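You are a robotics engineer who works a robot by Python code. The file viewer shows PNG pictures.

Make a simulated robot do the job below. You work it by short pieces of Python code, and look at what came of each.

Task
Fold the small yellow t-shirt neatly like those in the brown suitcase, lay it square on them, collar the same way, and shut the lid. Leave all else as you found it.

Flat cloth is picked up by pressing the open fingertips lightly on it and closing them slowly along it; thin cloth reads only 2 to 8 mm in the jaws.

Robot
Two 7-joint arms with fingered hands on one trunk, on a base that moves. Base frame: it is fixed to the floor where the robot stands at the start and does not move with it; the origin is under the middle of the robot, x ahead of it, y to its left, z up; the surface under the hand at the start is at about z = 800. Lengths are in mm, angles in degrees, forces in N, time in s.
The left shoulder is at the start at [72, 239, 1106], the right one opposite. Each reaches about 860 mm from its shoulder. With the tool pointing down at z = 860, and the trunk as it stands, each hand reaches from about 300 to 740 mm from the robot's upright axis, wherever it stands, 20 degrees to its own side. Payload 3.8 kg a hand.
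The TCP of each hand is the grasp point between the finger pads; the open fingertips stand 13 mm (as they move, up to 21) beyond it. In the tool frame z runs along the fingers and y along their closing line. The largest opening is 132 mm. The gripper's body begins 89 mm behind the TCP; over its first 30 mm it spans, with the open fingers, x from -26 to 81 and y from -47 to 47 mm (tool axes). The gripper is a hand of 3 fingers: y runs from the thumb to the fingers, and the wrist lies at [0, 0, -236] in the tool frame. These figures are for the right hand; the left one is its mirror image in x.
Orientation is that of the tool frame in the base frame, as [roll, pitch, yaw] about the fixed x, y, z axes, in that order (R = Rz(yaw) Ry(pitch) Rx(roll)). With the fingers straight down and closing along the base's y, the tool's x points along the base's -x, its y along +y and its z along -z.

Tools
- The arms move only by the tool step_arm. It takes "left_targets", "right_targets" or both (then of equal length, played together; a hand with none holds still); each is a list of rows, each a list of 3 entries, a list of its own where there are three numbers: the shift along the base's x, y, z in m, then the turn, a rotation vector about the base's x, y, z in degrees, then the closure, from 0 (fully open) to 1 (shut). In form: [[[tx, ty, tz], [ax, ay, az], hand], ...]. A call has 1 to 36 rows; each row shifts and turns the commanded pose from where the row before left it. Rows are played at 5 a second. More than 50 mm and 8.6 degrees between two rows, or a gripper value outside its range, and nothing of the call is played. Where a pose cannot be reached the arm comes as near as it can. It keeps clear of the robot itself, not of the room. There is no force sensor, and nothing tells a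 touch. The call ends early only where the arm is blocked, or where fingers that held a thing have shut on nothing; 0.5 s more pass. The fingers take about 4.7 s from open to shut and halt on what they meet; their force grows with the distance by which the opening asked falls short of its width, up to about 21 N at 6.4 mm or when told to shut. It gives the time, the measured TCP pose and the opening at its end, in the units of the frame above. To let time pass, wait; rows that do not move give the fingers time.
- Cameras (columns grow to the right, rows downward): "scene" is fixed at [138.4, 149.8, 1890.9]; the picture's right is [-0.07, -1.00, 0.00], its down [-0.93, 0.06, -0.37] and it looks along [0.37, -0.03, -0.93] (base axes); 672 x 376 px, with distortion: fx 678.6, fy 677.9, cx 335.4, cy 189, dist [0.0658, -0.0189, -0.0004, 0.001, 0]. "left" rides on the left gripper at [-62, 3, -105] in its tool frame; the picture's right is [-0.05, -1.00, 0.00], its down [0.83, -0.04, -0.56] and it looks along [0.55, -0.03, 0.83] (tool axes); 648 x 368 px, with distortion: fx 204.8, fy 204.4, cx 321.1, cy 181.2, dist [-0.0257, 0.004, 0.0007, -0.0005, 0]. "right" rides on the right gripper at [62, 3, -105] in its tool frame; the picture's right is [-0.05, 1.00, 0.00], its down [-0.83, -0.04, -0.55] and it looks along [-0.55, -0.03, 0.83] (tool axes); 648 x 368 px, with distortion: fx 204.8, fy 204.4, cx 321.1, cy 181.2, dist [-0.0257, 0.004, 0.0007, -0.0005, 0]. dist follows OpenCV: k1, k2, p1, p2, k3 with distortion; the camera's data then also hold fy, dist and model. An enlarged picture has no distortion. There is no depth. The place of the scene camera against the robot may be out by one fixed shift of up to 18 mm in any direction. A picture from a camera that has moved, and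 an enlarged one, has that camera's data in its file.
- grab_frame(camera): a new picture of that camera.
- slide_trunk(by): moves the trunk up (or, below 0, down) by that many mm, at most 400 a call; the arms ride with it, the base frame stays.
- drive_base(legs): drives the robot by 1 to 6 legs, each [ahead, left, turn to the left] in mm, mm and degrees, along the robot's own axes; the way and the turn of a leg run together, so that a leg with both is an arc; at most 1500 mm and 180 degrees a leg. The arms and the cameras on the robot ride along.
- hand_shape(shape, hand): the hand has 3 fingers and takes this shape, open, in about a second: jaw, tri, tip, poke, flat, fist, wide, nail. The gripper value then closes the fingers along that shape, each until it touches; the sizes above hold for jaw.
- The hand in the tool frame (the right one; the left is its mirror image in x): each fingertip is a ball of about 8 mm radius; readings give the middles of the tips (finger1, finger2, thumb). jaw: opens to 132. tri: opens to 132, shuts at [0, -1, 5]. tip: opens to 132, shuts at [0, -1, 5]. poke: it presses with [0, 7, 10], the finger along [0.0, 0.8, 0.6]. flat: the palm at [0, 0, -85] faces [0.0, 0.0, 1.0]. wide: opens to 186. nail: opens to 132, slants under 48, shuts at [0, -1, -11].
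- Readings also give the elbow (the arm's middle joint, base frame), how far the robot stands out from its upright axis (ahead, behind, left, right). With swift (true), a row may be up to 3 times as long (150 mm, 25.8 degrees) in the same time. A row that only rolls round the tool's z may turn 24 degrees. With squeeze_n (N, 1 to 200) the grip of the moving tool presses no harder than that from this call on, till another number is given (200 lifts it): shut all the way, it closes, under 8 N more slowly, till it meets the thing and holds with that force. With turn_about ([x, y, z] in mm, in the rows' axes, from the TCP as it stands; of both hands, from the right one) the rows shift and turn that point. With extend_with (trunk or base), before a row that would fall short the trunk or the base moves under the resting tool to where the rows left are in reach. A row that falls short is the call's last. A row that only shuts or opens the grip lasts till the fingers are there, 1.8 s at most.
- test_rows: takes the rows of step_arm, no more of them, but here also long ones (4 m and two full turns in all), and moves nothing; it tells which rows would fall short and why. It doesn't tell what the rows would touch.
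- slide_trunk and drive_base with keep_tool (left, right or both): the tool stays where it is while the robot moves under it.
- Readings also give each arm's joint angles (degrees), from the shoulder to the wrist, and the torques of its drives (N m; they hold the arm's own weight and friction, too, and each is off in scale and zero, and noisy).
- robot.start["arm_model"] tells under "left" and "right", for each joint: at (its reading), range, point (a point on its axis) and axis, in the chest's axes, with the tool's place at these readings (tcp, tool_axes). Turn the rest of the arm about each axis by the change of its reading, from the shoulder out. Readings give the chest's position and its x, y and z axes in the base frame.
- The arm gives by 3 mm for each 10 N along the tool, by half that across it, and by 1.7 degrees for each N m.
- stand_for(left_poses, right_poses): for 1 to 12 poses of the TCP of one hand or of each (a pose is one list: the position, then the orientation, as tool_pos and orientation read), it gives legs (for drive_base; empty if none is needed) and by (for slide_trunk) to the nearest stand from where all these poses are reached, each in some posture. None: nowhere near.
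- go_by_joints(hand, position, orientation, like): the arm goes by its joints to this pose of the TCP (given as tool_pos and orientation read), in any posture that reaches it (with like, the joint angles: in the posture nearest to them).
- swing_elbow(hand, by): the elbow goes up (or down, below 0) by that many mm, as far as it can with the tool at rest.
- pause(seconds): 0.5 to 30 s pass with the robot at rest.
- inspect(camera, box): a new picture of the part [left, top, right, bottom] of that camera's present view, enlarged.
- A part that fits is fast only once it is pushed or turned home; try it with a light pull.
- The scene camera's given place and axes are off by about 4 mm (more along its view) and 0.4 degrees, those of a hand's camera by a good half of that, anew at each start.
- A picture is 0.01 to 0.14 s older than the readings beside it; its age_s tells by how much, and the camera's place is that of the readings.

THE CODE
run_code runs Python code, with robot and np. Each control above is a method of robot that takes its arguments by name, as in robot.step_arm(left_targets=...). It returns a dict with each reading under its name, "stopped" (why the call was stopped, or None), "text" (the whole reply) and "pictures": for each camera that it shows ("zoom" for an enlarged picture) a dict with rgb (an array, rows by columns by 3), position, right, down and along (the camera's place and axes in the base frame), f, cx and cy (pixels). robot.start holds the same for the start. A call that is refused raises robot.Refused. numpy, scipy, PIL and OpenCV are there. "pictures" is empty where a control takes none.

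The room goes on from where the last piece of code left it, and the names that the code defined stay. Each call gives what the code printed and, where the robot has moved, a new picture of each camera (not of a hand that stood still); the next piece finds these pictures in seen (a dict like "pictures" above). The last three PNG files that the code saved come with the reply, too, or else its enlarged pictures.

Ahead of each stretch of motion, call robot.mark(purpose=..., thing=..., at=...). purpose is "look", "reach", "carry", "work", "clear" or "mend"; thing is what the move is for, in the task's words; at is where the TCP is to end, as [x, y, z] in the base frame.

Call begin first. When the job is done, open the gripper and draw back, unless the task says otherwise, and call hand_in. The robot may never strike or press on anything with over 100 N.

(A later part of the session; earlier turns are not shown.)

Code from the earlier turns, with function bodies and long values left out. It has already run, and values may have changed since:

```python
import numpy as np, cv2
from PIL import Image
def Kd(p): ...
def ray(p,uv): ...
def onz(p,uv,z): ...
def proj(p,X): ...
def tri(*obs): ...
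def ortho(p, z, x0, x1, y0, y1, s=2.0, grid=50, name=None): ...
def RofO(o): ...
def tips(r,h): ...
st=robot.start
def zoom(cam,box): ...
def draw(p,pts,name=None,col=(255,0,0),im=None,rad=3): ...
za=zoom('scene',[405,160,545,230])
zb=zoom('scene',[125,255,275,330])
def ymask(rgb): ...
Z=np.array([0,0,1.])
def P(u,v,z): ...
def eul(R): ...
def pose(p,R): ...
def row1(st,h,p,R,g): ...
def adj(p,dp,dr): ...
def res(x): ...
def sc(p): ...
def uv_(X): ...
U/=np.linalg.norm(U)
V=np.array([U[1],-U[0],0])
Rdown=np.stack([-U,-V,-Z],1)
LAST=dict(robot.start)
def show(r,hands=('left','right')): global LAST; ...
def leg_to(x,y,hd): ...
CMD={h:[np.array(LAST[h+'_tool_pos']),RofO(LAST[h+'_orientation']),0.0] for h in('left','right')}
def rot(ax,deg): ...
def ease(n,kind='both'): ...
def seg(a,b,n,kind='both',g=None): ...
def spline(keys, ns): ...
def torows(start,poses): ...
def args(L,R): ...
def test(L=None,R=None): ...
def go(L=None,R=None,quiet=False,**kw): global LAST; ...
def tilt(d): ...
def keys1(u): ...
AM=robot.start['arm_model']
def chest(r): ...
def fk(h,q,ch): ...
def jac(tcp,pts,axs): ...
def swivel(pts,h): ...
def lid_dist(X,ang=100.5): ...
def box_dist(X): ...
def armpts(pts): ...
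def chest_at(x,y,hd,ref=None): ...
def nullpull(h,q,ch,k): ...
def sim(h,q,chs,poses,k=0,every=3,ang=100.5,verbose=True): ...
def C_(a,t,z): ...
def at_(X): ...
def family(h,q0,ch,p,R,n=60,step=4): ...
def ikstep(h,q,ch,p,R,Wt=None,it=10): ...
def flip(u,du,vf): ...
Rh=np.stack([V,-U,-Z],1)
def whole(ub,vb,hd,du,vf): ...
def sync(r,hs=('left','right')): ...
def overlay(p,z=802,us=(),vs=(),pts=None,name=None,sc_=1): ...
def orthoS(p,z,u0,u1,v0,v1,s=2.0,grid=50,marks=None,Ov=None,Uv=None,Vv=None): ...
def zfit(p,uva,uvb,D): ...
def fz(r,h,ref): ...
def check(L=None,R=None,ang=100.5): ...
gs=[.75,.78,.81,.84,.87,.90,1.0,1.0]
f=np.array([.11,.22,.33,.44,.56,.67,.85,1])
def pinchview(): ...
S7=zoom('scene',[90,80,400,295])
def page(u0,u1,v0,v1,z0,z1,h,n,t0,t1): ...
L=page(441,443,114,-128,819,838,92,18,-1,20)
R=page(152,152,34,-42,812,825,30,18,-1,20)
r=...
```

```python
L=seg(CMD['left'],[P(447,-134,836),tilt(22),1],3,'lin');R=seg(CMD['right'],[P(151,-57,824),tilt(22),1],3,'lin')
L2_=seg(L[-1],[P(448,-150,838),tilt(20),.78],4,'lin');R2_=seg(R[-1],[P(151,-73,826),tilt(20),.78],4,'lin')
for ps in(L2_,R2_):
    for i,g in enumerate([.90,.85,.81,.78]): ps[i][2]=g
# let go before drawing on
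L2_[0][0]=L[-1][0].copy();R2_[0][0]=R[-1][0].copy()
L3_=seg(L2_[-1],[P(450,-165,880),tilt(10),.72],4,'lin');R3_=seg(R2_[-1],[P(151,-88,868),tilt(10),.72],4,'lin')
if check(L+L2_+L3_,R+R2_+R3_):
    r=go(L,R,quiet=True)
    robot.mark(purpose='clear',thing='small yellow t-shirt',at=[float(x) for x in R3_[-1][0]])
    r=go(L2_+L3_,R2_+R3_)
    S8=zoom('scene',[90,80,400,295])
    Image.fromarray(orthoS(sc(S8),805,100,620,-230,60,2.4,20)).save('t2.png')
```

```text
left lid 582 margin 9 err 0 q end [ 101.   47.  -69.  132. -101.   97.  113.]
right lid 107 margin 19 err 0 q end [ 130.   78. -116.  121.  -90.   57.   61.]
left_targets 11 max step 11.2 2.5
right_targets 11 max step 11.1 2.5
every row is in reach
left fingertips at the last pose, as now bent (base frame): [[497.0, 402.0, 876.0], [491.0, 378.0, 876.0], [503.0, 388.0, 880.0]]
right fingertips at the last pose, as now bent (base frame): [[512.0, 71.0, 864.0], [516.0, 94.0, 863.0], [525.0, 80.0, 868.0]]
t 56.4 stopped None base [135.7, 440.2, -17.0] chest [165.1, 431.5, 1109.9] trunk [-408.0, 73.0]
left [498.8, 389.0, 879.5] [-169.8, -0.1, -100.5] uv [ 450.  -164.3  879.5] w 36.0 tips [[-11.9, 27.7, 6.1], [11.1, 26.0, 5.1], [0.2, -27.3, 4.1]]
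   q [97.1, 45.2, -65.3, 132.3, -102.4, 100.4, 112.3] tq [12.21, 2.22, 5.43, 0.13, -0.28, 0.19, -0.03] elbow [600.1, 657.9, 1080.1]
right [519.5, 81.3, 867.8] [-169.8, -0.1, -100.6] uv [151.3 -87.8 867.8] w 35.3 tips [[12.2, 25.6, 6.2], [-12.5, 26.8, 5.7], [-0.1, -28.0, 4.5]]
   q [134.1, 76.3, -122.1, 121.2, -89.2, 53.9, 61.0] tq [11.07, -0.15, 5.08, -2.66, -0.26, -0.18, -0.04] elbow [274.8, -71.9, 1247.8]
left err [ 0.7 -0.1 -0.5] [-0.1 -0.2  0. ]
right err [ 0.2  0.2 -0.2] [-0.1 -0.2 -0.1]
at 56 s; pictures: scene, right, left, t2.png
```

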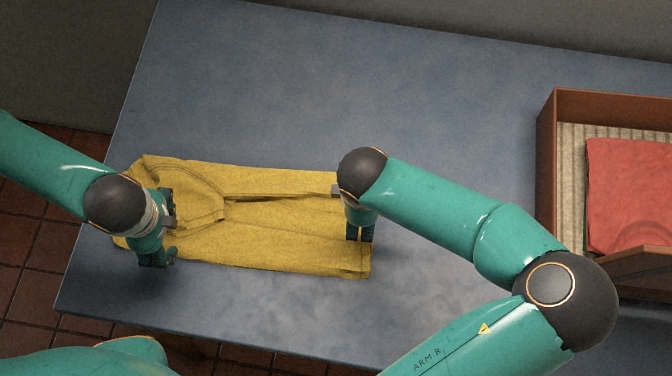

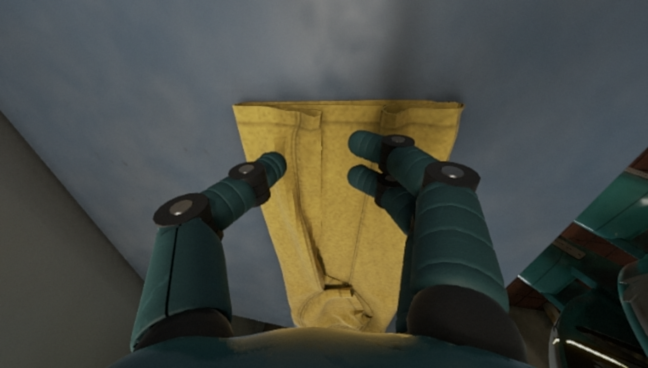

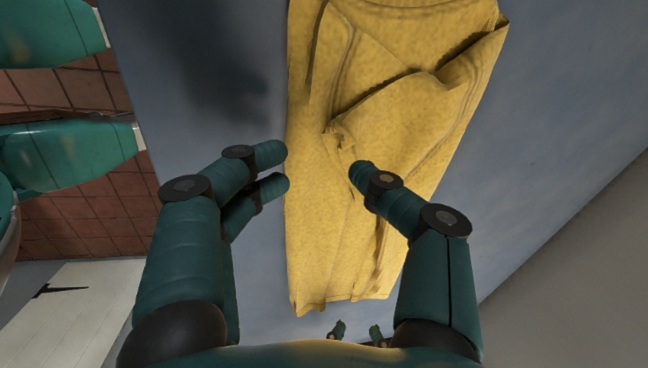

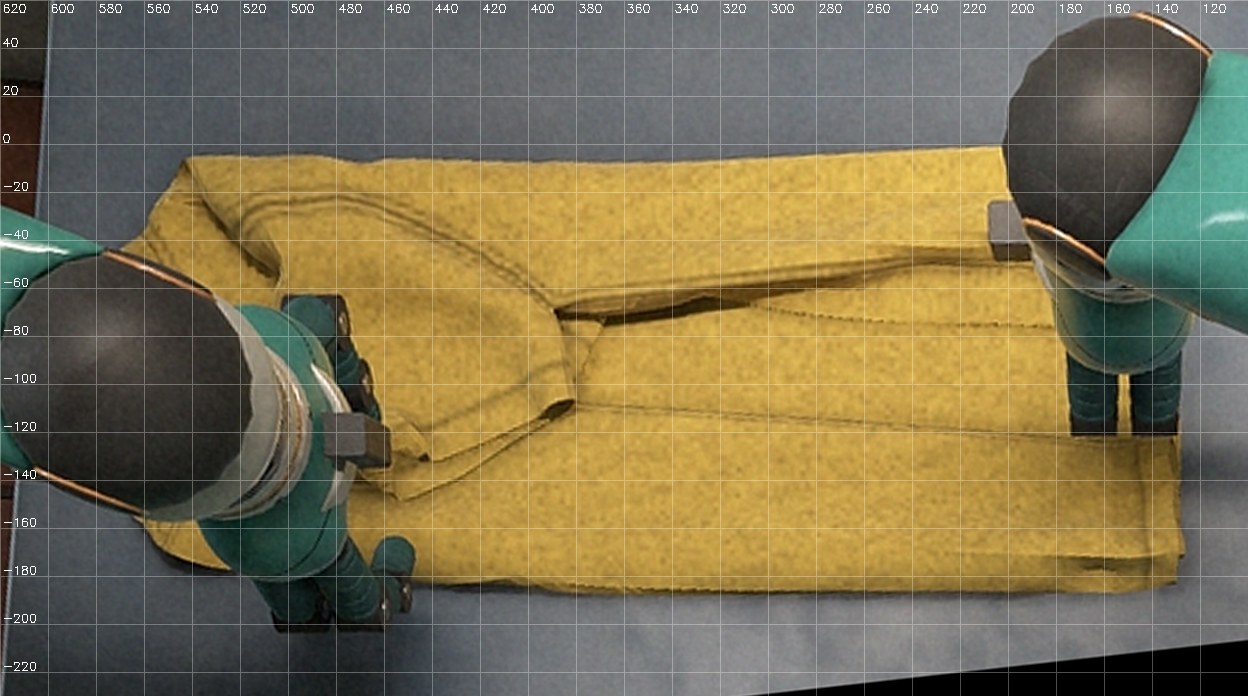

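```python
r3=LAST
def tiltH(d): return rot(V,d)@Rh   # positive: points toward +u
print(tiltH(20)[:,2]@U)
def step3(ub,vb,hd,verbose=False,yl=0):
    b=P(ub,vb,0);x0,y0,h0=r3['robot x, y, heading'];ch=chest_at(b[0],b[1],hd,r3);txt=''
    for h,v in(('right',-27),('left',-160)):
        q=np.array(r3[h+'_joint angles']);t,Rt,_,_=fk(h,q,ch)
        Y=rot(Z,yl if h=='left' else 0)
        a=[P(150,v,814),Y@Rh,1];m=[P(345,v,985),Y@Rh,1];e=[P(540,v,830),Y@tiltH(-15),1];g_=[P(535,v,818),Y@Rh,1];l=[P(400,v,1040),Y@Rh,1]
        ps=seg([t,Rt,0],a,14)+spline([a,m,e],[9,9])+seg(e,g_,10)+seg(g_,l,10)
        q,o=sim(h,q,ch,ps,10,verbose=verbose,every=4)
        txt+='\n   '+h[0]
        for n,i0,i1 in(('reach',0,14),('fold',14,32),('grip',32,42),('lift',42,52)): txt+=' | %s %s m%d e%d'%(n,('L%d'%o[i0:i1,0].min()) if h=='right' else '',o[i0:i1,1].min(),o[i0:i1,2].max())
    print(ub,vb,hd,txt)
print(uv_([135.7,440.2,0]))
step3(432,-531,-17,True)
for c in((400,-600,-10),(400,-600,0),(430,-580,5),(380,-640,-5),(450,-560,10)): step3(*c)
```

```text
0.34202014332566866
[ 434.1 -530.7    0. ]
0 uv [148.9 -85.6 865.4] el [ 275.6  -74.8 1244.9] sw 58 lid 122 q [ 133.   76. -121.  120.  -89.   54.   56.] margin 24 j 4 err 0
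4 uv [149.2 -68.4 850.3] el [ 291.4  -73.1 1228.6] sw 59 lid 113 q [ 128.   74. -118.  113.  -84.   54.   25.] margin 29 j 3 err 0
8 uv [149.6 -46.9 831.4] el [ 316.6  -65.1 1207.2] sw 59 lid 112 q [ 122.   69. -113.  104.  -79.   57.  -13.] margin 34 j 3 err 0
12 uv [150.  -29.6 816.3] el [ 338.4  -54.5 1188.5] sw 60 lid 122 q [ 118.   64. -110.   96.  -77.   61.  -42.] margin 37 j 3 err 0
16 uv [215.  -27.  907.8] el [ 352.7  -26.7 1229.4] sw 64 lid 153 q [ 127.   60. -105.   97.  -71.   71.  -40.] margin 42 j 3 err 0
20 uv [301.7 -27.  976.2] el [ 381.7   27.  1261. ] sw 63 lid 216 q [ 134.   51. -100.   91.  -64.   78.  -34.] margin 36 j 1 err 0
24 uv [388.3 -27.  977.7] el [ 419.4  105.  1261.8] sw 60 lid 299 q [137.  35. -99.  81. -62.  81. -28.] margin 33 j 1 err 0
28 uv [475.  -27.  917.3] el [ 449.5  213.  1216. ] sw 56 lid 382 q [ 134.   14. -101.   63.  -64.   83.  -26.] margin 32 j 6 err 0
32 uv [539.7 -27.  829.2] el [ 437.6  319.3 1121.5] sw 56 lid 421 q [ 125.  -10. -106.   32.  -66.   87.  -33.] margin 13 j 2 err 0
36 uv [537.5 -27.  824. ] el [ 451.9  276.5 1139.3] sw 58 lid 411 q [ 125.   -1. -104.   46.  -66.   78.  -28.] margin 22 j 2 err 0
40 uv [535.3 -27.  818.8] el [ 459.   240.5 1146.4] sw 60 lid 397 q [ 124.    5. -102.   55.  -67.   71.  -26.] margin 28 j 2 err 0
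44 uv [500.2 -27.  875.3] el [ 456.1  194.  1192. ] sw 60 lid 371 q [ 129.   16. -100.   67.  -65.   72.  -25.] margin 39 j 2 err 0
48 uv [434.8 -27.  982.7] el [ 428.7  132.  1257.2] sw 61 lid 324 q [137.  30. -97.  76. -61.  80. -27.] margin 33 j 1 err 0
51 uv [ 400.  -27. 1040.] el [ 409.1  107.5 1283.1] sw 62 lid 303 q [140.  36. -95.  77. -58.  86. -31.] margin 29 j 6 err 0
0 uv [ 434.4 -164.6  876.5] el [ 599.   641.  1078.7] sw 97 lid 570 q [  98.   43.  -66.  130. -103.  100.  117.] margin 14 j 4 err 0
4 uv [ 350.8 -163.2  858.1] el [ 586.   555.7 1068.4] sw 98 lid 481 q [ 101.   28.  -70.  113. -103.  100.  140.] margin 15 j 6 err 0
8 uv [ 246.4 -161.6  835.2] el [ 543.7  467.1 1056.2] sw 101 lid 377 q [ 104.   10.  -70.   87. -104.   96.  164.] margin 8 j 7 err 0
12 uv [ 162.8 -160.2  816.8] el [ 486.1  401.6 1053.5] sw 104 lid 300 q [ 106.   -5.  -69.   60. -105.   92.  178.] margin -6 j 7 err 0
16 uv [ 215.  -160.   907.8] el [ 532.   442.5 1090. ] sw 104 lid 355 q [110.   7. -62.  79. -99. 101. 189.] margin -17 j 7 err 0
20 uv [ 301.7 -160.   976.2] el [ 573.8  510.1 1121.7] sw 103 lid 442 q [111.  22. -56.  97. -89. 108. 196.] margin -24 j 7 err 0
24 uv [ 388.3 -160.   977.7] el [ 599.3  605.8 1121.9] sw 102 lid 542 q [106.  39. -54. 115. -84. 104. 197.] margin -25 j 7 err 0
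28 uv [ 475.  -160.   917.3] el [ 585.4  737.1 1087.5] sw 100 lid 655 q [ 91.  59. -52. 132. -88.  92. 189.] margin -17 j 7 err 0
32 uv [ 539.7 -160.   829.2] el [ 534.1  831.9 1057.3] sw 94 lid 735 q [  71.   72.  -53.  137. -100.   77.  176.] margin -4 j 7 err 0
36 uv [ 537.5 -160.   824. ] el [ 551.   802.4 1047.3] sw 97 lid 706 q [  75.   67.  -56.  135. -101.   86.  180.] margin -8 j 7 err 0
40 uv [ 535.3 -160.   818.8] el [ 565.3  771.3 1041.2] sw 98 lid 677 q [  79.   61.  -60.  133. -102.   93.  184.] margin -12 j 7 err 0
44 uv [ 500.2 -160.   875.3] el [ 586.7  723.7 1066.3] sw 100 lid 639 q [ 89.  55. -57. 131. -93.  99. 190.] margin -18 j 7 err 0
48 uv [ 434.8 -160.   982.7] el [ 600.6  643.4 1138.5] sw 99 lid 574 q [107.  46. -55. 120. -79. 105. 196.] margin -24 j 7 err 0
51 uv [ 400. -160. 1040.] el [ 592.3  607.4 1188.1] sw 95 lid 544 q [118.  42. -56. 111. -73. 106. 195.] margin -23 j 7 err 0
432 -531 -17 
   r | reach L110 m23 e0 | fold L131 m11 e0 | grip L394 m13 e0 | lift L302 m29 e0
   l | reach  m-7 e0 | fold  m-25 e0 | grip  m-12 e0 | lift  m-23 e0
400 -600 -10 
   r | reach L117 m24 e0 | fold L142 m10 e37 | grip L420 m10 e34 | lift L317 m24 e0
   l | reach  m7 e0 | fold  m-5 e0 | grip  m6 e0 | lift  m-3 e0
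400 -600 0 
   r | reach L121 m23 e0 | fold L128 m18 e0 | grip L391 m23 e0 | lift L298 m27 e0
   l | reach  m-9 e21 | fold  m-6 e1 | grip  m12 e0 | lift  m4 e0
430 -580 5 
   r | reach L127 m23 e0 | fold L129 m32 e0 | grip L392 m34 e0 | lift L286 m27 e0
   l | reach  m-13 e48 | fold  m-12 e30 | grip  m9 e0 | lift  m3 e0
380 -640 -5 
   r | reach L124 m24 e0 | fold L151 m6 e63 | grip L430 m6 e58 | lift L428 m-62 e657
   l | reach  m-1 e15 | fold  m5 e0 | grip  m17 e0 | lift  m9 e0
450 -560 10 
   r | reach L130 m22 e0 | fold L130 m28 e0 | grip L400 m36 e0 | lift L278 m26 e0
   l | reach  m-18 e65 | fold  m-17 e48 | grip  m8 e0 | lift  m3 e0
at 56 s; pictures: none, as the robot has not moved
```

```python
for yl in(0,-180):
    Y=rot(Z,yl)
    def ks(v,Y,h):
        k=[[P(150,v,860),Y@Rh,.7],[P(150,v,814),Y@Rh,1],[P(230,v,940),Y@Rh,1],[P(345,v,990),Y@Rh,1],[P(460,v,940),Y@Rh,1],[P(540,v,830),tiltH(-15)@Rh.T@Y@Rh,1],[P(535,v,818),Y@Rh,1],[P(400,v,1040),Y@Rh,1]]
        return k
    print(yl);test(ks(-160,Y,'left'),ks(-27,np.eye(3),'right'))
step3(434,-531,-17,False,-179)
f=family('left',r3['left_joint angles'],chest(r3),P(345,-160,985),Rh)
for sw in(40,60,80,100,120):
    e=min(f,key=lambda x:abs(x[0]-sw));print(round(e[0]),e[5].round())
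```

```text
0
left_targets 8 max step 300.7 90.4
right_targets 8 max step 259.8 90.4
left hand would fall short: row 3, 4, 5, 6, 7, 8 (row 3: joint 6, 7 at its end (1 is at the shoulder); short by 96.0 mm and 0.0 degrees; another posture of the arm reaches the last pose; with extend_with the robot looks for a place from which the rows are in reach)
left fingertips at the last pose, as now bent (base frame): [[478.0, 315.0, 1034.0], [502.0, 311.0, 1035.0], [500.0, 366.0, 1036.0]]
right fingertips at the last pose, as now bent (base frame): [[633.0, 287.0, 1034.0], [609.0, 292.0, 1034.0], [631.0, 343.0, 1036.0]]
-180
left_targets 8 max step 300.7 90.4
right_targets 8 max step 259.8 90.4
every row is in reach
left fingertips at the last pose, as now bent (base frame): [[511.0, 363.0, 1034.0], [488.0, 367.0, 1035.0], [490.0, 312.0, 1036.0]]
right fingertips at the last pose, as now bent (base frame): [[633.0, 287.0, 1034.0], [609.0, 292.0, 1034.0], [631.0, 343.0, 1036.0]]
434 -531 -17 
   r | reach L112 m23 e0 | fold L132 m12 e0 | grip L395 m13 e0 | lift L303 m29 e0
   l | reach  m13 e0 | fold  m16 e0 | grip  m10 e0 | lift  m11 e0
40 [ 157.   34. -112.  105.  -46.   60.  176.]
61 [140.  38. -92. 106. -62.  75. 187.]
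81 [125.  36. -73. 105. -74.  90. 194.]
99 [112.  30. -58. 105. -84. 105. 197.]
121 [100.  19. -41. 105. -96. 124. 197.]
at 56 s; pictures: scene
```

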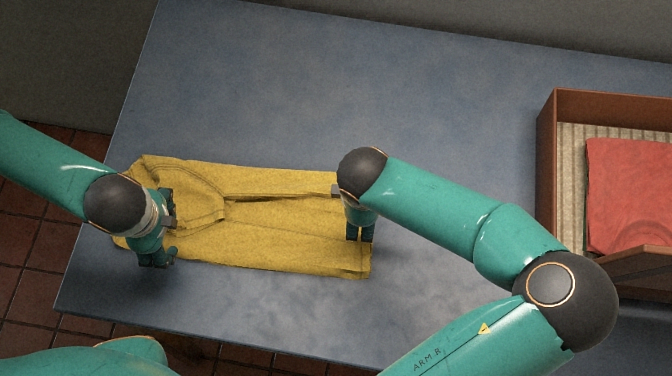

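```python
zA=zoom('scene',[95,175,215,275]);zB=zoom('scene',[300,140,420,245])
Image.fromarray(np.vstack([np.hstack([zA['rgb'],zB['rgb']]),np.hstack([zb['rgb'],za['rgb']])])).save('t.png')
def intool(p,r,h):
    R=RofO(r[h+'_orientation']);t=np.array(r[h+'_tool_pos']);q=dict(p);q['position']=R.T@(np.array(p['position'])-t)
    for k in('right','down','along'):q[k]=R.T@np.array(p[k])
    return q
```

```text
at 56 s; pictures: t.png
```

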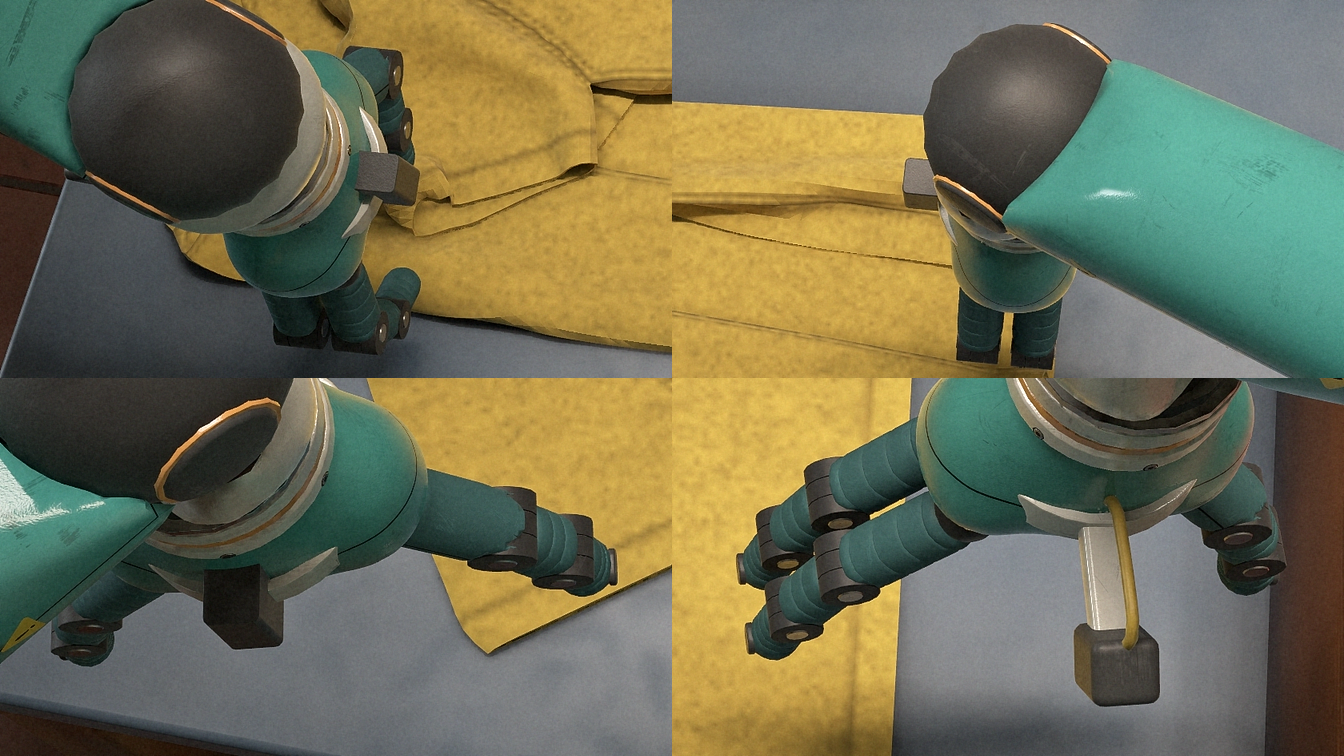

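```python
print('box outer top corners (left hand)')
a=intool(sc(zA),r3,'left');b=intool(sc(zb),st,'left')
print(tri((a,(390,178)),(b,(243,228))))
print(tri((a,(398,157)),(b,(262,242))),tri((a,(394,195)),(b,(205,242))))
c=intool(sc(za),st,'right');o,v=ray(c,(1118-672,668-378))
for z in(-100,-110,-120): print(o+v*(z-o[2])/v[2])
```

```text
box outer top corners (left hand)
(array([  36.6,   -1. , -126.5]), [2.3, 2.3])
(array([  41.8,   -7.7, -136.2]), [1.5, 1.5]) (array([  41.9,    6.3, -137.1]), [2.3, 2.3])
[  65.5   -2.4 -100. ]
[  68.9    0.3 -110. ]
[  72.2    3.1 -120. ]
at 56 s; pictures: none, as the robot has not moved
```

```python
Ri=rot(Z,-180)@Rh
for sp in(120,100,70):
    r_=robot.test_rows(**args([[P(300,-160,900),rot(Z,-179)@Rh,.7]],[[P(300,-160+sp,900),Rh,.7]]));print(sp,r_['text'].split('\n')[0][:250])
def score3(ub,vb,hd):
    b=P(ub,vb,0);ch=chest_at(b[0],b[1],hd,r3);out=[]
    for h,v in(('right',-25),('left',-162)):
        q=np.array(r3[h+'_joint angles']);t,Rt,_,_=fk(h,q,ch)
        a=[P(145,v,814),Rh,1];m=[P(345,v,975),Rh,1];e=[P(540,v,830),tiltH(-15),1];g_=[P(540,v,818),Rh,1]
        ps=seg([t,Rt,0],a,7)+spline([a,m,e],[4,4])+seg(e,g_,2)
        q,o=sim(h,q,ch,ps,20,verbose=False);out.append((o[:,0].min(),o[:,1].min(),o[:,2].max()))
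    return round(out[0][0]),round(out[0][1]),round(out[1][1]),round(max(out[0][2],out[1][2]))
for hd in(0,8,16):
    for ub in(320,360,400):
        print(hd,ub,[ (vb,score3(ub,vb,hd)) for vb in(-530,-570,-610)])
```

```text
120 every row is in reach
100 every row is in reach
70 every row is in reach
0 320 [(-530, (76, -26, -12, 367)), (-570, (65, 10, -4, 35)), (-610, (70, 5, 4, 69))]
0 360 [(-530, (82, 23, -12, 0)), (-570, (88, -22, -4, 376)), (-610, (98, 4, -6, 174))]
0 400 [(-530, (92, 23, -12, 0)), (-570, (107, 24, -259, 666)), (-610, (125, 13, -7, 31))]
8 320 [(-530, (86, 23, -5, 0)), (-570, (80, -19, 3, 382)), (-610, (87, 13, -5, 30))]
8 360 [(-530, (81, 22, -5, 0)), (-570, (87, 23, -11, 0)), (-610, (103, 10, -188, 544))]
8 400 [(-530, (89, 22, -18, 4)), (-570, (104, 23, -192, 495)), (-610, (123, 24, -11, 55))]
16 320 [(-530, (86, 18, -3, 0)), (-570, (80, 22, -9, 0)), (-610, (86, 23, -14, 21))]
16 360 [(-530, (77, 18, -15, 0)), (-570, (85, 22, -18, 20)), (-610, (101, 23, -115, 494))]
16 400 [(-530, (87, 18, -23, 24)), (-570, (103, 21, -142, 449)), (-610, (123, 23, -19, 78))]
at 56 s; pictures: scene
```

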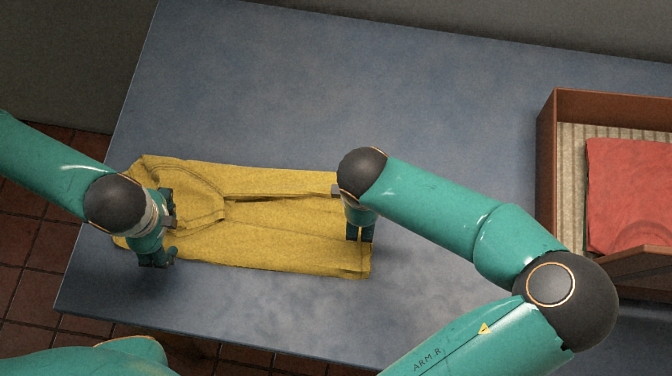

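```python
def handsph(h):
    sx=1 if h=='right' else -1
    S=[((sx*70,0,-107),17),((sx*45,0,-112),9),((-sx*32,0,-129),13),((0,20,-112),28),((0,-20,-112),28),((0,0,-150),38),((0,0,-190),38),((0,0,-236),43)]
    for y,z in((45,-70),(45,-40),(30,-10)): S+=[((12,y,z),13),((-12,y,z),13),((0,-y,z),14)]
    return np.array([s[0] for s in S],float),np.array([s[1] for s in S],float)
def bodysph(h,q,ch):
    t,Rt,pts,axs=fk(h,q,ch);c,rr=handsph(h);c=t+c@Rt.T
    f=np.linspace(0,1,9)[:,None]
    return np.vstack([c,pts[5]+(pts[3]-pts[5])*f,pts[3]+(pts[1]-pts[3])*f]),np.r_[rr,np.linspace(40,50,9),np.full(9,52)],len(c)
def both(L,R,ch=None,qs=None,ang=100.5,verbose=False):
    ch=chest(LAST) if ch is None else ch
    q={h:np.array(LAST[h+'_joint angles']) for h in('left','right')} if qs is None else dict(qs)
    n=len(L if L is not None else R);out=[]
    for i in range(n):
        c_=ch[i] if isinstance(ch,list) else ch;row=[];bs={}
        for h,ps in(('left',L),('right',R)):
            e=0
            if ps is not None:
                q[h]=ikstep(h,nullpull(h,q[h],c_,10),c_,ps[i][0],ps[i][1]);e=np.linalg.norm(fk(h,q[h],c_)[0]-ps[i][0])
            bs[h]=bodysph(h,q[h],c_);rg=np.array(AM[h]['range'])
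            row+=[(lid_dist(bs[h][0],ang)-bs[h][1]).min(),np.minimum(q[h]-rg[:,0],rg[:,1]-q[h]).min(),e]
        D=np.linalg.norm(bs['left'][0][:,None]-bs['right'][0][None],axis=2)-bs['left'][1][:,None]-bs['right'][1][None]
        row.append(D.min());out.append(row)
        if verbose: print(i,np.array(row).round(),np.unravel_index(D.argmin(),D.shape),q['left'].round(),q['right'].round())
    o=np.array(out);print('L lid %d margin %d err %d | R lid %d margin %d err %d | hands %d'%(o[:,0].min(),o[:,1].min(),o[:,2].max(),o[:,3].min(),o[:,4].min(),o[:,5].max(),o[:,6].min()))
    return q,o
R9=seen['right'];print('hem corners (right cam)',uv_(onz(R9,(233,105),804)),uv_(onz(R9,(464,102),806)))
def lev(R,d=1.0): return R@rot([1,0,0],d)   # lowers the thumb
print((lev(Rh)@np.array([0,-27,4]))[2],(lev(Rh)@np.array([0,27,5]))[2])
```

```text
hem corners (right cam) [128.2  -0.4 804. ] [ 127.3 -180.1  806. ]
-3.5281758068189104 -5.470453449588611
at 56 s; pictures: none, as the robot has not moved
```

```python
def lev(R,d=1.0): return R@rot([1,0,0],-d)
Ri=rot(Z,180)@Rh
g=.72
L=spline([CMD['left'],[P(300,-172,885),rot(Z,-48)@Rdown,g],[P(141,-169,838),lev(Ri),g]],[7,8])
R=spline([CMD['right'],[P(146,-35,862),rot(Z,50)@Rdown,g],[P(143.5,-21,833),lev(Rh),g]],[7,8])
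q,o=both(L,R)
if check(L,R) and o[:,6].min()>8:
    robot.mark(purpose='reach',thing='small yellow t-shirt',at=[float(x) for x in P(143,-21,812)])
    r=go(L,R)
    L7=robot.grab_frame(camera='left')['pictures']['left'];R7=robot.grab_frame(camera='right')['pictures']['right']
    a=orthoS(L7,809,80,240,-220,-60,4,20,uv_(tips(r,'left')));b=orthoS(R7,804,80,240,-110,50,4,20,uv_(tips(r,'right')))
    Image.fromarray(np.hstack([a,b])).save('t.png')
```

```text
L lid 218 margin 14 err 0 | R lid 66 margin 26 err 0 | hands 4
left lid 275 margin 15 err 0 q end [116.  -8. -76.  52. -93.  87.   1.]
right lid 119 margin 26 err 0 q end [ 118.   65. -108.   94.  -77.   65.  -48.]
left_targets 15 max step 22.2 7.0
right_targets 15 max step 10.2 7.3
every row is in reach
left fingertips at the last pose, as now bent (base frame): [[455.0, 110.0, 832.0], [431.0, 114.0, 833.0], [434.0, 59.0, 833.0]]
right fingertips at the last pose, as now bent (base frame): [[592.0, 34.0, 827.0], [568.0, 38.0, 827.0], [590.0, 89.0, 828.0]]
at 56 s; pictures: scene
```

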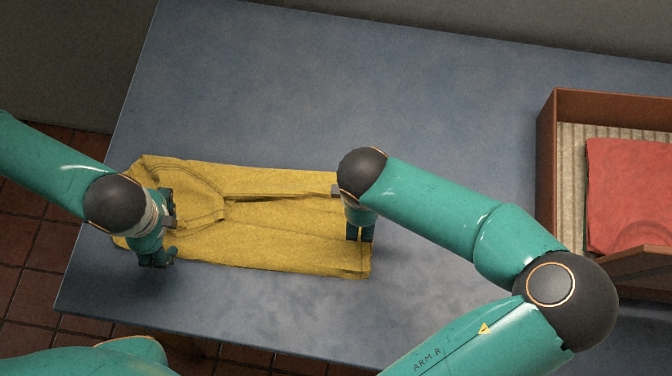

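```python
def pageH(u0,u1,v0,v1,z0,z1,h,n,t0,t1,R0_):
    out=[]
    for t in ease(n):
        a=np.pi*t;s_=(1-np.cos(a))/2*0.7+0.3*t
        out.append([P(u0+(u1-u0)*s_,v0+(v1-v0)*t,z0+(z1-z0)*t+h*np.sin(a)),rot(V,t0+(t1-t0)*t)@R0_,1])
    return out
Lf=pageH(150,535,-169,-165,818,836,150,14,0,-15,Ri);Rf=pageH(150,535,-21,-19,812,831,150,14,0,-15,Rh)
q,o=both(L+Lf,R+Rf,verbose=True)
```

```text
0 [522.  15.   0.  71.  26.   0. 208.] (np.int64(2), np.int64(2)) [  99.   42.  -66.  129. -101.   99.  106.] [ 133.   75. -121.  118.  -85.   55.   50.]
1 [501.  17.   0.  69.  28.   0. 195.] (np.int64(4), np.int64(2)) [101.  39. -67. 125. -99.  98.  99.] [ 131.   74. -119.  114.  -82.   56.   39.]
2 [481.  18.   0.  68.  29.   0. 177.] (np.int64(10), np.int64(2)) [103.  36. -68. 121. -98.  97.  92.] [ 130.   73. -118.  110.  -79.   57.   29.]
3 [461.  19.   0.  67.  31.   0. 157.] (np.int64(10), np.int64(2)) [104.  33. -68. 116. -97.  96.  84.] [ 128.   71. -116.  107.  -77.   59.   19.]
4 [440.  20.   0.  67.  32.   0. 138.] (np.int64(10), np.int64(2)) [106.  29. -69. 112. -95.  95.  76.] [ 127.   70. -115.  104.  -75.   61.   10.]
5 [416.  21.   0.  69.  34.   0. 122.] (np.int64(10), np.int64(2)) [107.  26. -70. 106. -94.  94.  68.] [ 126.   69. -113.  101.  -74.   63.    1.]
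6 [391.  21.   0.  71.  35.   0. 107.] (np.int64(10), np.int64(2)) [109.  23. -70. 101. -93.  94.  59.] [ 125.   67. -112.   99.  -73.   65.   -7.]
7 [368.  22.   0.  71.  36.   0.  96.] (np.int64(10), np.int64(2)) [110.  19. -71.  96. -92.  93.  53.] [ 124.   67. -111.   98.  -73.   65.  -13.]
8 [345.  22.   0.  71.  36.   0.  87.] (np.int64(10), np.int64(2)) [111.  16. -72.  92. -92.  93.  47.] [ 123.   67. -111.   97.  -73.   65.  -18.]
9 [323.  23.   0.  71.  37.   0.  74.] (np.int64(7), np.int64(19)) [112.  12. -73.  86. -92.  92.  40.] [ 122.   66. -110.   96.  -74.   65.  -23.]
10 [301.  24.   0.  71.  38.   0.  58.] (np.int64(7), np.int64(19)) [113.   9. -73.  81. -93.  91.  33.] [ 121.   66. -109.   96.  -74.   66.  -28.]
11 [279.  25.   0.  72.  38.   0.  44.] (np.int64(7), np.int64(20)) [114.   5. -74.  75. -93.  90.  26.] [ 121.   66. -109.   95.  -75.   66.  -33.]
12 [258.  24.   0.  72.  39.   0.  29.] (np.int64(7), np.int64(20)) [115.   1. -75.  68. -93.  89.  18.] [ 120.   65. -108.   95.  -75.   65.  -38.]
13 [238.  20.   0.  72.  39.   0.  15.] (np.int64(7), np.int64(20)) [116.  -3. -75.  61. -93.  88.  10.] [ 119.   65. -108.   94.  -76.   65.  -43.]
14 [219.  15.   0.  72.  39.   0.   5.] (np.int64(7), np.int64(20)) [116.  -8. -76.  52. -93.  87.   1.] [ 118.   65. -108.   94.  -77.   65.  -48.]
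15 [236.  20.   0.  77.  40.   0.  13.] (np.int64(7), np.int64(20)) [115.  -3. -76.  61. -93.  86.   4.] [ 118.   64. -107.   95.  -77.   65.  -46.]
16 [248.  24.   0.  82.  41.   0.  14.] (np.int64(7), np.int64(20)) [116.   1. -75.  67. -92.  87.   7.] [ 121.   63. -106.   95.  -75.   68.  -44.]
17 [268.  26.   0.  94.  42.   0.  16.] (np.int64(7), np.int64(20)) [117.   6. -72.  75. -90.  89.  10.] [ 125.   62. -105.   96.  -74.   72.  -42.]
18 [297.  25.   0. 114.  39.   0.  18.] (np.int64(0), np.int64(2)) [118.  13. -70.  83. -88.  90.  13.] [ 128.   58. -104.   95.  -72.   76.  -39.]
19 [334.  23.   0. 143.  36.   0.  18.] (np.int64(0), np.int64(2)) [118.  20. -68.  93. -86.  92.  15.] [ 131.   54. -102.   93.  -69.   79.  -36.]
20 [379.  23.   0. 181.  33.   0.  18.] (np.int64(0), np.int64(2)) [117.  28. -65. 103. -84.  92.  17.] [ 134.   47. -101.   89.  -67.   82.  -33.]
21 [427.  23.   0. 225.  31.   0.  18.] (np.int64(0), np.int64(2)) [114.  37. -63. 112. -82.  92.  17.] [ 135.   39. -100.   84.  -66.   84.  -30.]
22 [475.  24.   0. 269.  30.   0.  18.] (np.int64(0), np.int64(2)) [111.  46. -61. 120. -81.  90.  16.] [136.  31. -99.  77. -65.  85. -28.]
23 [520.  16.   0. 305.  29.   0.  18.] (np.int64(0), np.int64(2)) [106.  55. -60. 128. -82.  88.  14.] [ 135.   22. -100.   69.  -65.   86.  -27.]
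24 [558.  11.   0. 333.  28.   0.  18.] (np.int64(0), np.int64(2)) [100.  62. -59. 133. -84.  85.  10.] [ 134.   14. -100.   61.  -65.   87.  -27.]
25 [586.   8.   0. 351.  28.   0.  17.] (np.int64(0), np.int64(2)) [ 94.  68. -60. 136. -87.  81.   6.] [ 132.    6. -101.   52.  -65.   87.  -29.]
26 [607.   6.   0. 362.  23.   0.  17.] (np.int64(0), np.int64(2)) [ 88.  72. -61. 138. -91.  77.   3.] [ 129.   -0. -103.   44.  -66.   87.  -30.]
27 [619.   5.   0. 369.  17.   0.  17.] (np.int64(0), np.int64(2)) [ 84.  75. -62. 139. -95.  73.  -0.] [ 127.   -6. -104.   35.  -67.   88.  -33.]
28 [626.   6.   0. 371.  12.   0.  17.] (np.int64(0), np.int64(2)) [ 81.  75. -63. 138. -98.  71.  -2.] [ 124.  -11. -105.   28.  -68.   88.  -35.]
L lid 218 margin 5 err 0 | R lid 66 margin 12 err 0 | hands 4
at 56 s; pictures: none, as the robot has not moved
```

```python
def handsph(h):
    sx=1 if h=='right' else -1
    S=[((sx*70,0,-107),17),((sx*45,0,-112),9),((-sx*32,0,-129),13),((0,20,-112),28),((0,-20,-112),28),((0,0,-150),36),((0,0,-190),34),((0,0,-236),39)]
    for y,z in((45,-70),(45,-40),(30,-10)): S+=[((12,y,z),13),((-12,y,z),13),((0,-y,z),14)]
    return np.array([s[0] for s in S],float),np.array([s[1] for s in S],float)
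def bodysph(h,q,ch):
    t,Rt,pts,axs=fk(h,q,ch);c,rr=handsph(h);c=t+c@Rt.T
    f=np.linspace(0,1,9)[:,None]
    return np.vstack([c,pts[5]+(pts[3]-pts[5])*f,pts[3]+(pts[1]-pts[3])*f]),np.r_[rr,np.linspace(33,50,9),np.full(9,52)],len(c)
q,o=both(L,R)
if o[:,6].min()>8:
    robot.mark(purpose='reach',thing='small yellow t-shirt',at=[float(x) for x in P(143,-21,812)])
    r=go(L,R)
    L7=robot.grab_frame(camera='left')['pictures']['left'];R7=robot.grab_frame(camera='right')['pictures']['right']
    a=orthoS(L7,809,80,240,-220,-60,4,20,uv_(tips(r,'left')));b=orthoS(R7,804,80,240,-110,50,4,20,uv_(tips(r,'right')))
    Image.fromarray(np.hstack([a,b])).save('t.png')
```

```text
L lid 218 margin 14 err 0 | R lid 66 margin 26 err 0 | hands 13
t 59.9 stopped None base [135.7, 440.1, -17.0] chest [165.7, 431.5, 1108.8] trunk [-408.0, 73.0]
left [439.1, 85.7, 837.6] [179.1, 0.0, 169.2] uv [ 140.9 -167.7  837.6] w 36.0 tips [[-11.9, 27.7, 6.1], [11.1, 26.0, 5.1], [0.2, -27.3, 4.1]]
   q [114.6, -8.8, -72.5, 51.7, -96.7, 89.3, 0.1] tq [13.11, 3.5, 4.36, 0.76, -0.14, -0.05, 0.01] elbow [466.1, 380.1, 1086.1]
right [585.0, 62.0, 833.6] [179.4, -0.3, -10.6] uv [144.2 -19.9 833.6] w 35.3 tips [[12.2, 25.6, 6.2], [-12.5, 26.8, 5.7], [-0.1, -28.0, 4.5]]
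   q [121.5, 64.2, -112.2, 94.5, -74.2, 62.5, -48.2] tq [14.4, 2.98, 5.27, -2.93, 0.0, -0.09, -0.05] elbow [340.0, -47.9, 1201.1]
left err [ 1.3 -0.3 -0.4] [-0.1  0.  -0.3]
right err [1.2 0.5 0.6] [ 0.3 -0.4 -0.1]
at 60 s; pictures: scene, right, left, t.png
```

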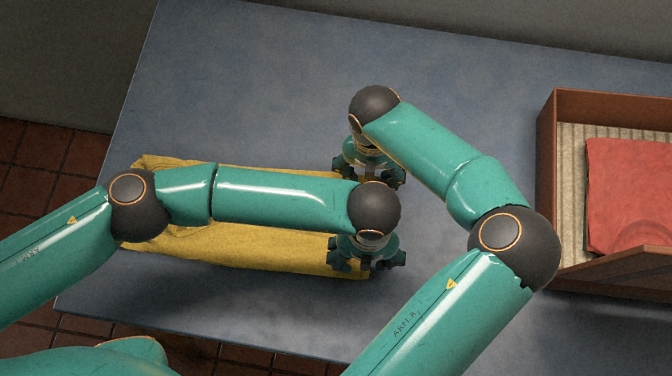

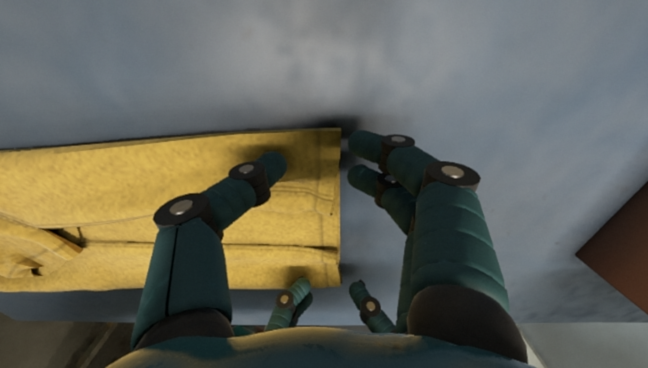

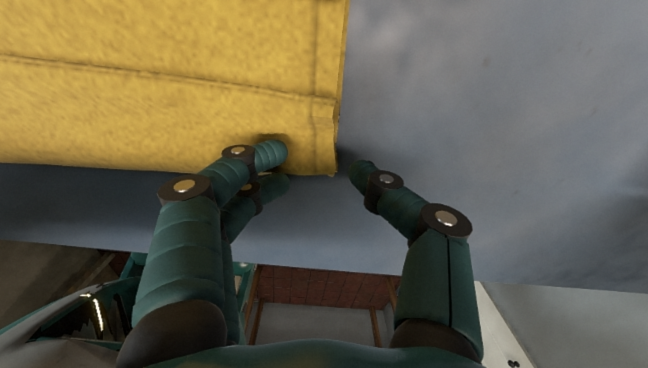

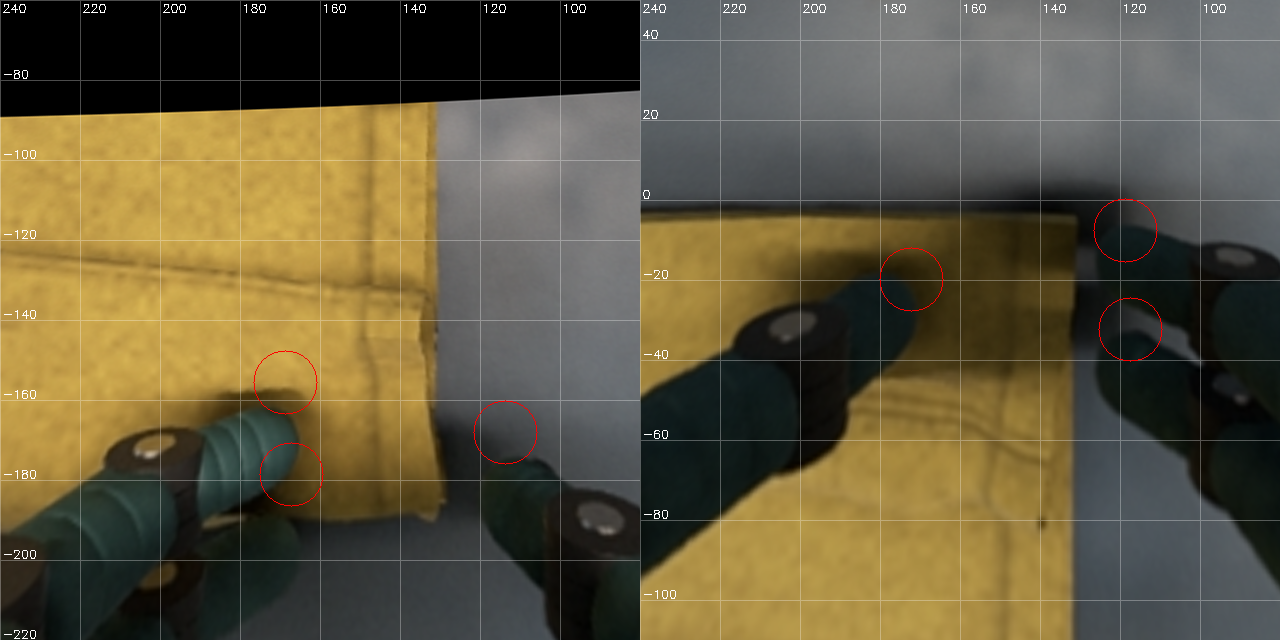

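```python
g=.72
L=seg(CMD['left'],[P(147,-168,817),lev(Ri,3.5),g],4,'out');R=seg(CMD['right'],[P(148,-24,812),lev(Rh,-.5),g],4,'out')
for ps in(L,R):
    for i in(1,2): ps[i][0][:2]=ps[-1][0][:2]
r=go(L,R)
for h in('left','right'): print(h,uv_(tips(r,h)))
pinchview()
```

```text
t 61.0 stopped None base [135.7, 440.2, -17.0] chest [165.2, 432.1, 1108.8] trunk [-408.0, 73.0]
left [440.4, 91.9, 819.6] [176.7, -0.1, 169.5] uv [ 147.2 -167.5  819.6] w 37.0 tips [[-12.6, 27.1, 5.2], [12.1, 26.9, 5.8], [-0.4, -27.8, 3.9]]
   q [113.5, -10.7, -74.2, 48.4, -96.9, 89.7, -1.2] tq [11.83, 1.92, 3.13, 0.29, 0.0, -0.14, 0.0] elbow [458.0, 376.1, 1077.0]
right [583.1, 67.2, 814.2] [-179.2, -0.2, -10.6] uv [149.  -22.7 814.2] w 35.6 tips [[12.2, 25.6, 6.2], [-12.5, 26.8, 5.7], [0.0, -27.1, 3.6]]
   q [119.0, 63.7, -111.9, 94.3, -74.7, 60.0, -48.3] tq [12.56, 3.24, 3.89, -2.11, -0.23, -0.21, -0.03] elbow [343.1, -48.9, 1190.1]
left err [0.5 0.2 2.6] [-0.2  0.1  0. ]
right err [1.4 0.7 2.2] [ 0.3 -0.3 -0.1]
left [[ 174.6 -155.   815.9]
 [ 174.4 -179.7  815.4]
 [ 119.7 -167.2  814.1]]
right [[123.5 -10.6 807.7]
 [122.3 -35.3 808.1]
 [176.1 -22.7 811. ]]
at 61 s; pictures: scene, right, left, t.png
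```

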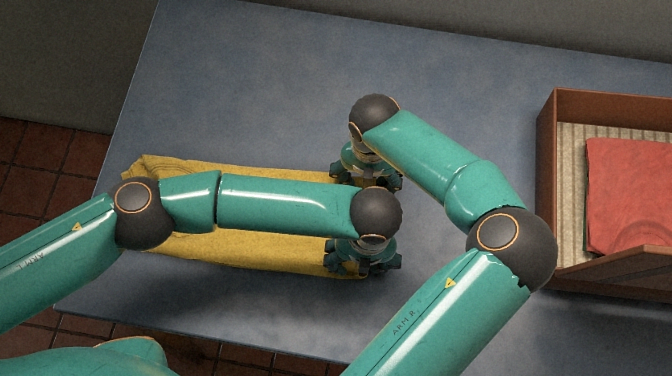

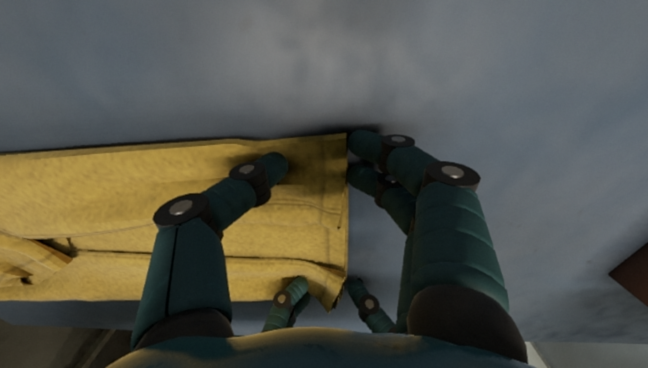

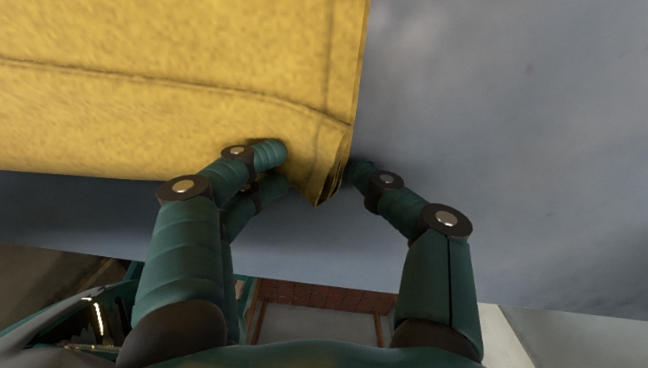

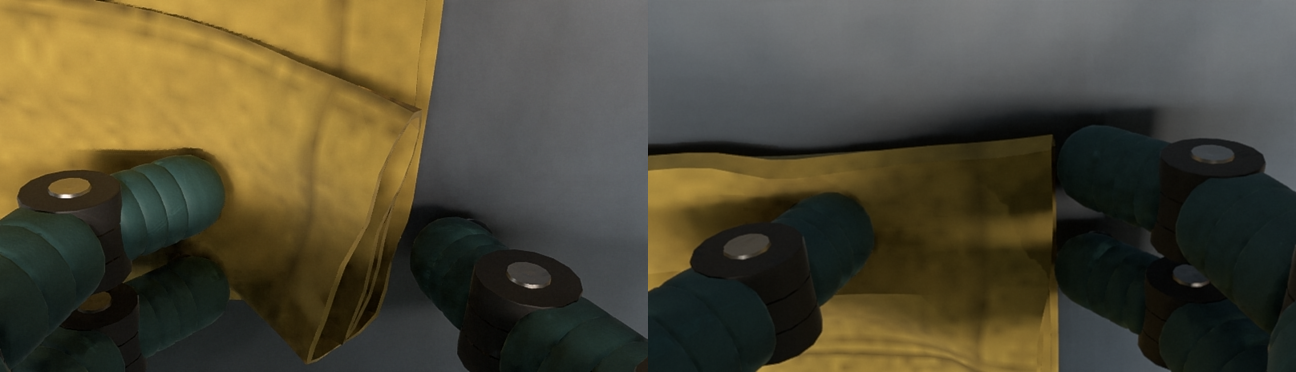

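```python
gs=[.75,.78,.81,.84,.87,.90,1.0,1.0];f=np.array([.11,.22,.33,.44,.56,.67,.85,1])
L=[[P(147+15*a,-168,816-2*a),lev(Ri,3.5-1.5*a),g] for a,g in zip(f,gs)];R=[[P(148+15*a,-24,811-2.5*a),lev(Rh,0.3),g] for a,g in zip(f,gs)]
r=go(L,R)
for h in('left','right'): print(h,uv_(tips(r,h)))
pinchview()
```

```text
t 63.1 stopped None base [135.7, 440.1, -17.0] chest [164.9, 431.7, 1108.8] trunk [-408.0, 73.0]
left [442.5, 105.3, 817.2] [178.4, 0.1, 169.4] uv [ 160.8 -167.9  817.2] w 14.5 tips [[-11.8, 8.6, 2.1], [11.9, 10.3, 2.4], [0.2, -7.9, 0.7]]
   q [111.4, -5.6, -74.7, 57.9, -97.7, 88.6, 2.8] tq [10.41, 2.55, 2.09, 0.13, 0.06, 0.54, -0.09] elbow [482.1, 394.1, 1073.0]
right [584.8, 80.4, 811.7] [179.8, -0.4, -10.6] uv [162.3 -23.5 811.7] w 12.2 tips [[12.3, 8.8, 3.2], [-11.8, 10.7, 3.0], [0.0, -6.4, 0.4]]
   q [119.3, 61.7, -112.0, 94.9, -76.0, 60.0, -45.1] tq [12.41, 1.74, 3.44, -1.49, 0.22, -0.37, -0.03] elbow [352.0, -42.1, 1190.2]
left err [-0.1 -1.2  3.2] [-0.4 -0.  -0.1]
right err [ 0.4 -0.8  3.2] [ 0.  -0.4 -0.1]
left [[ 169.4 -156.1  815.4]
 [ 171.2 -179.8  815.1]
 [ 152.9 -168.1  816.3]]
right [[153.4 -11.2 808.6]
 [151.6 -35.3 808.7]
 [168.7 -23.5 811.3]]
at 63 s; pictures: scene, right, left, t.png
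```

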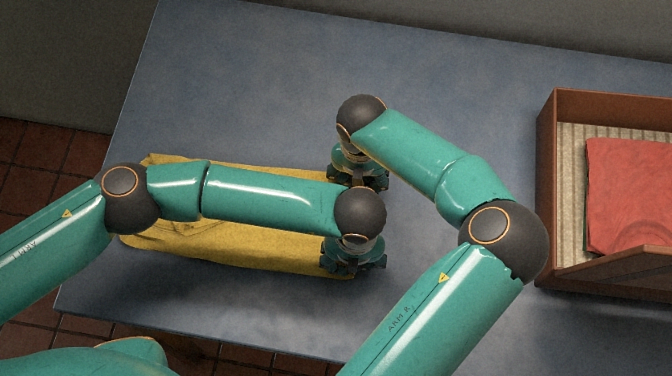

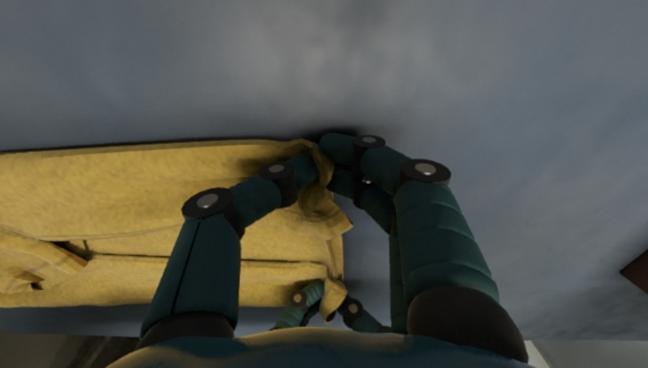

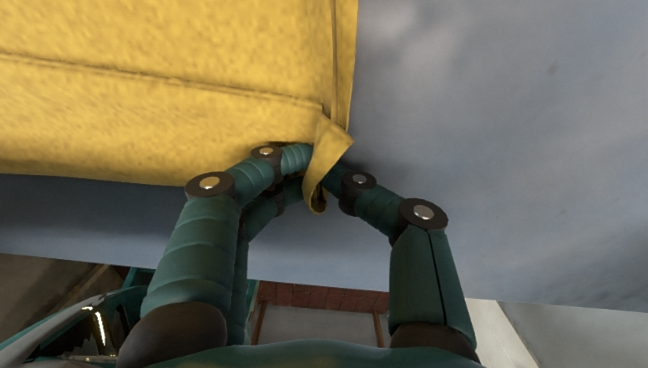

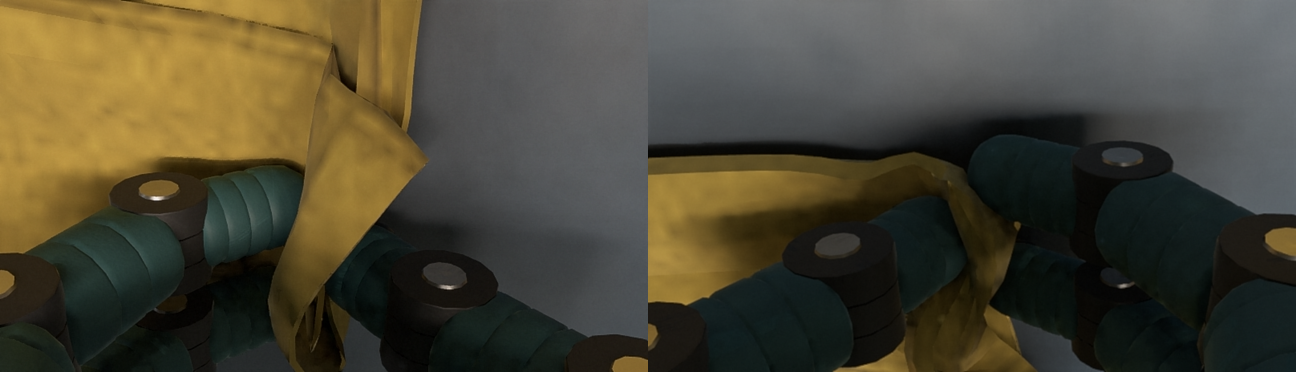

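```python
S9=zoom('scene',[90,120,400,295])
Image.fromarray(orthoS(sc(S9),805,100,620,-230,60,2.4,20)).save('t2.png')
zr=zoom('right',[240,120,400,330]);Image.fromarray(zr['rgb']).save('t.png')
```

```text
at 63 s; pictures: t2.png, t.png
```

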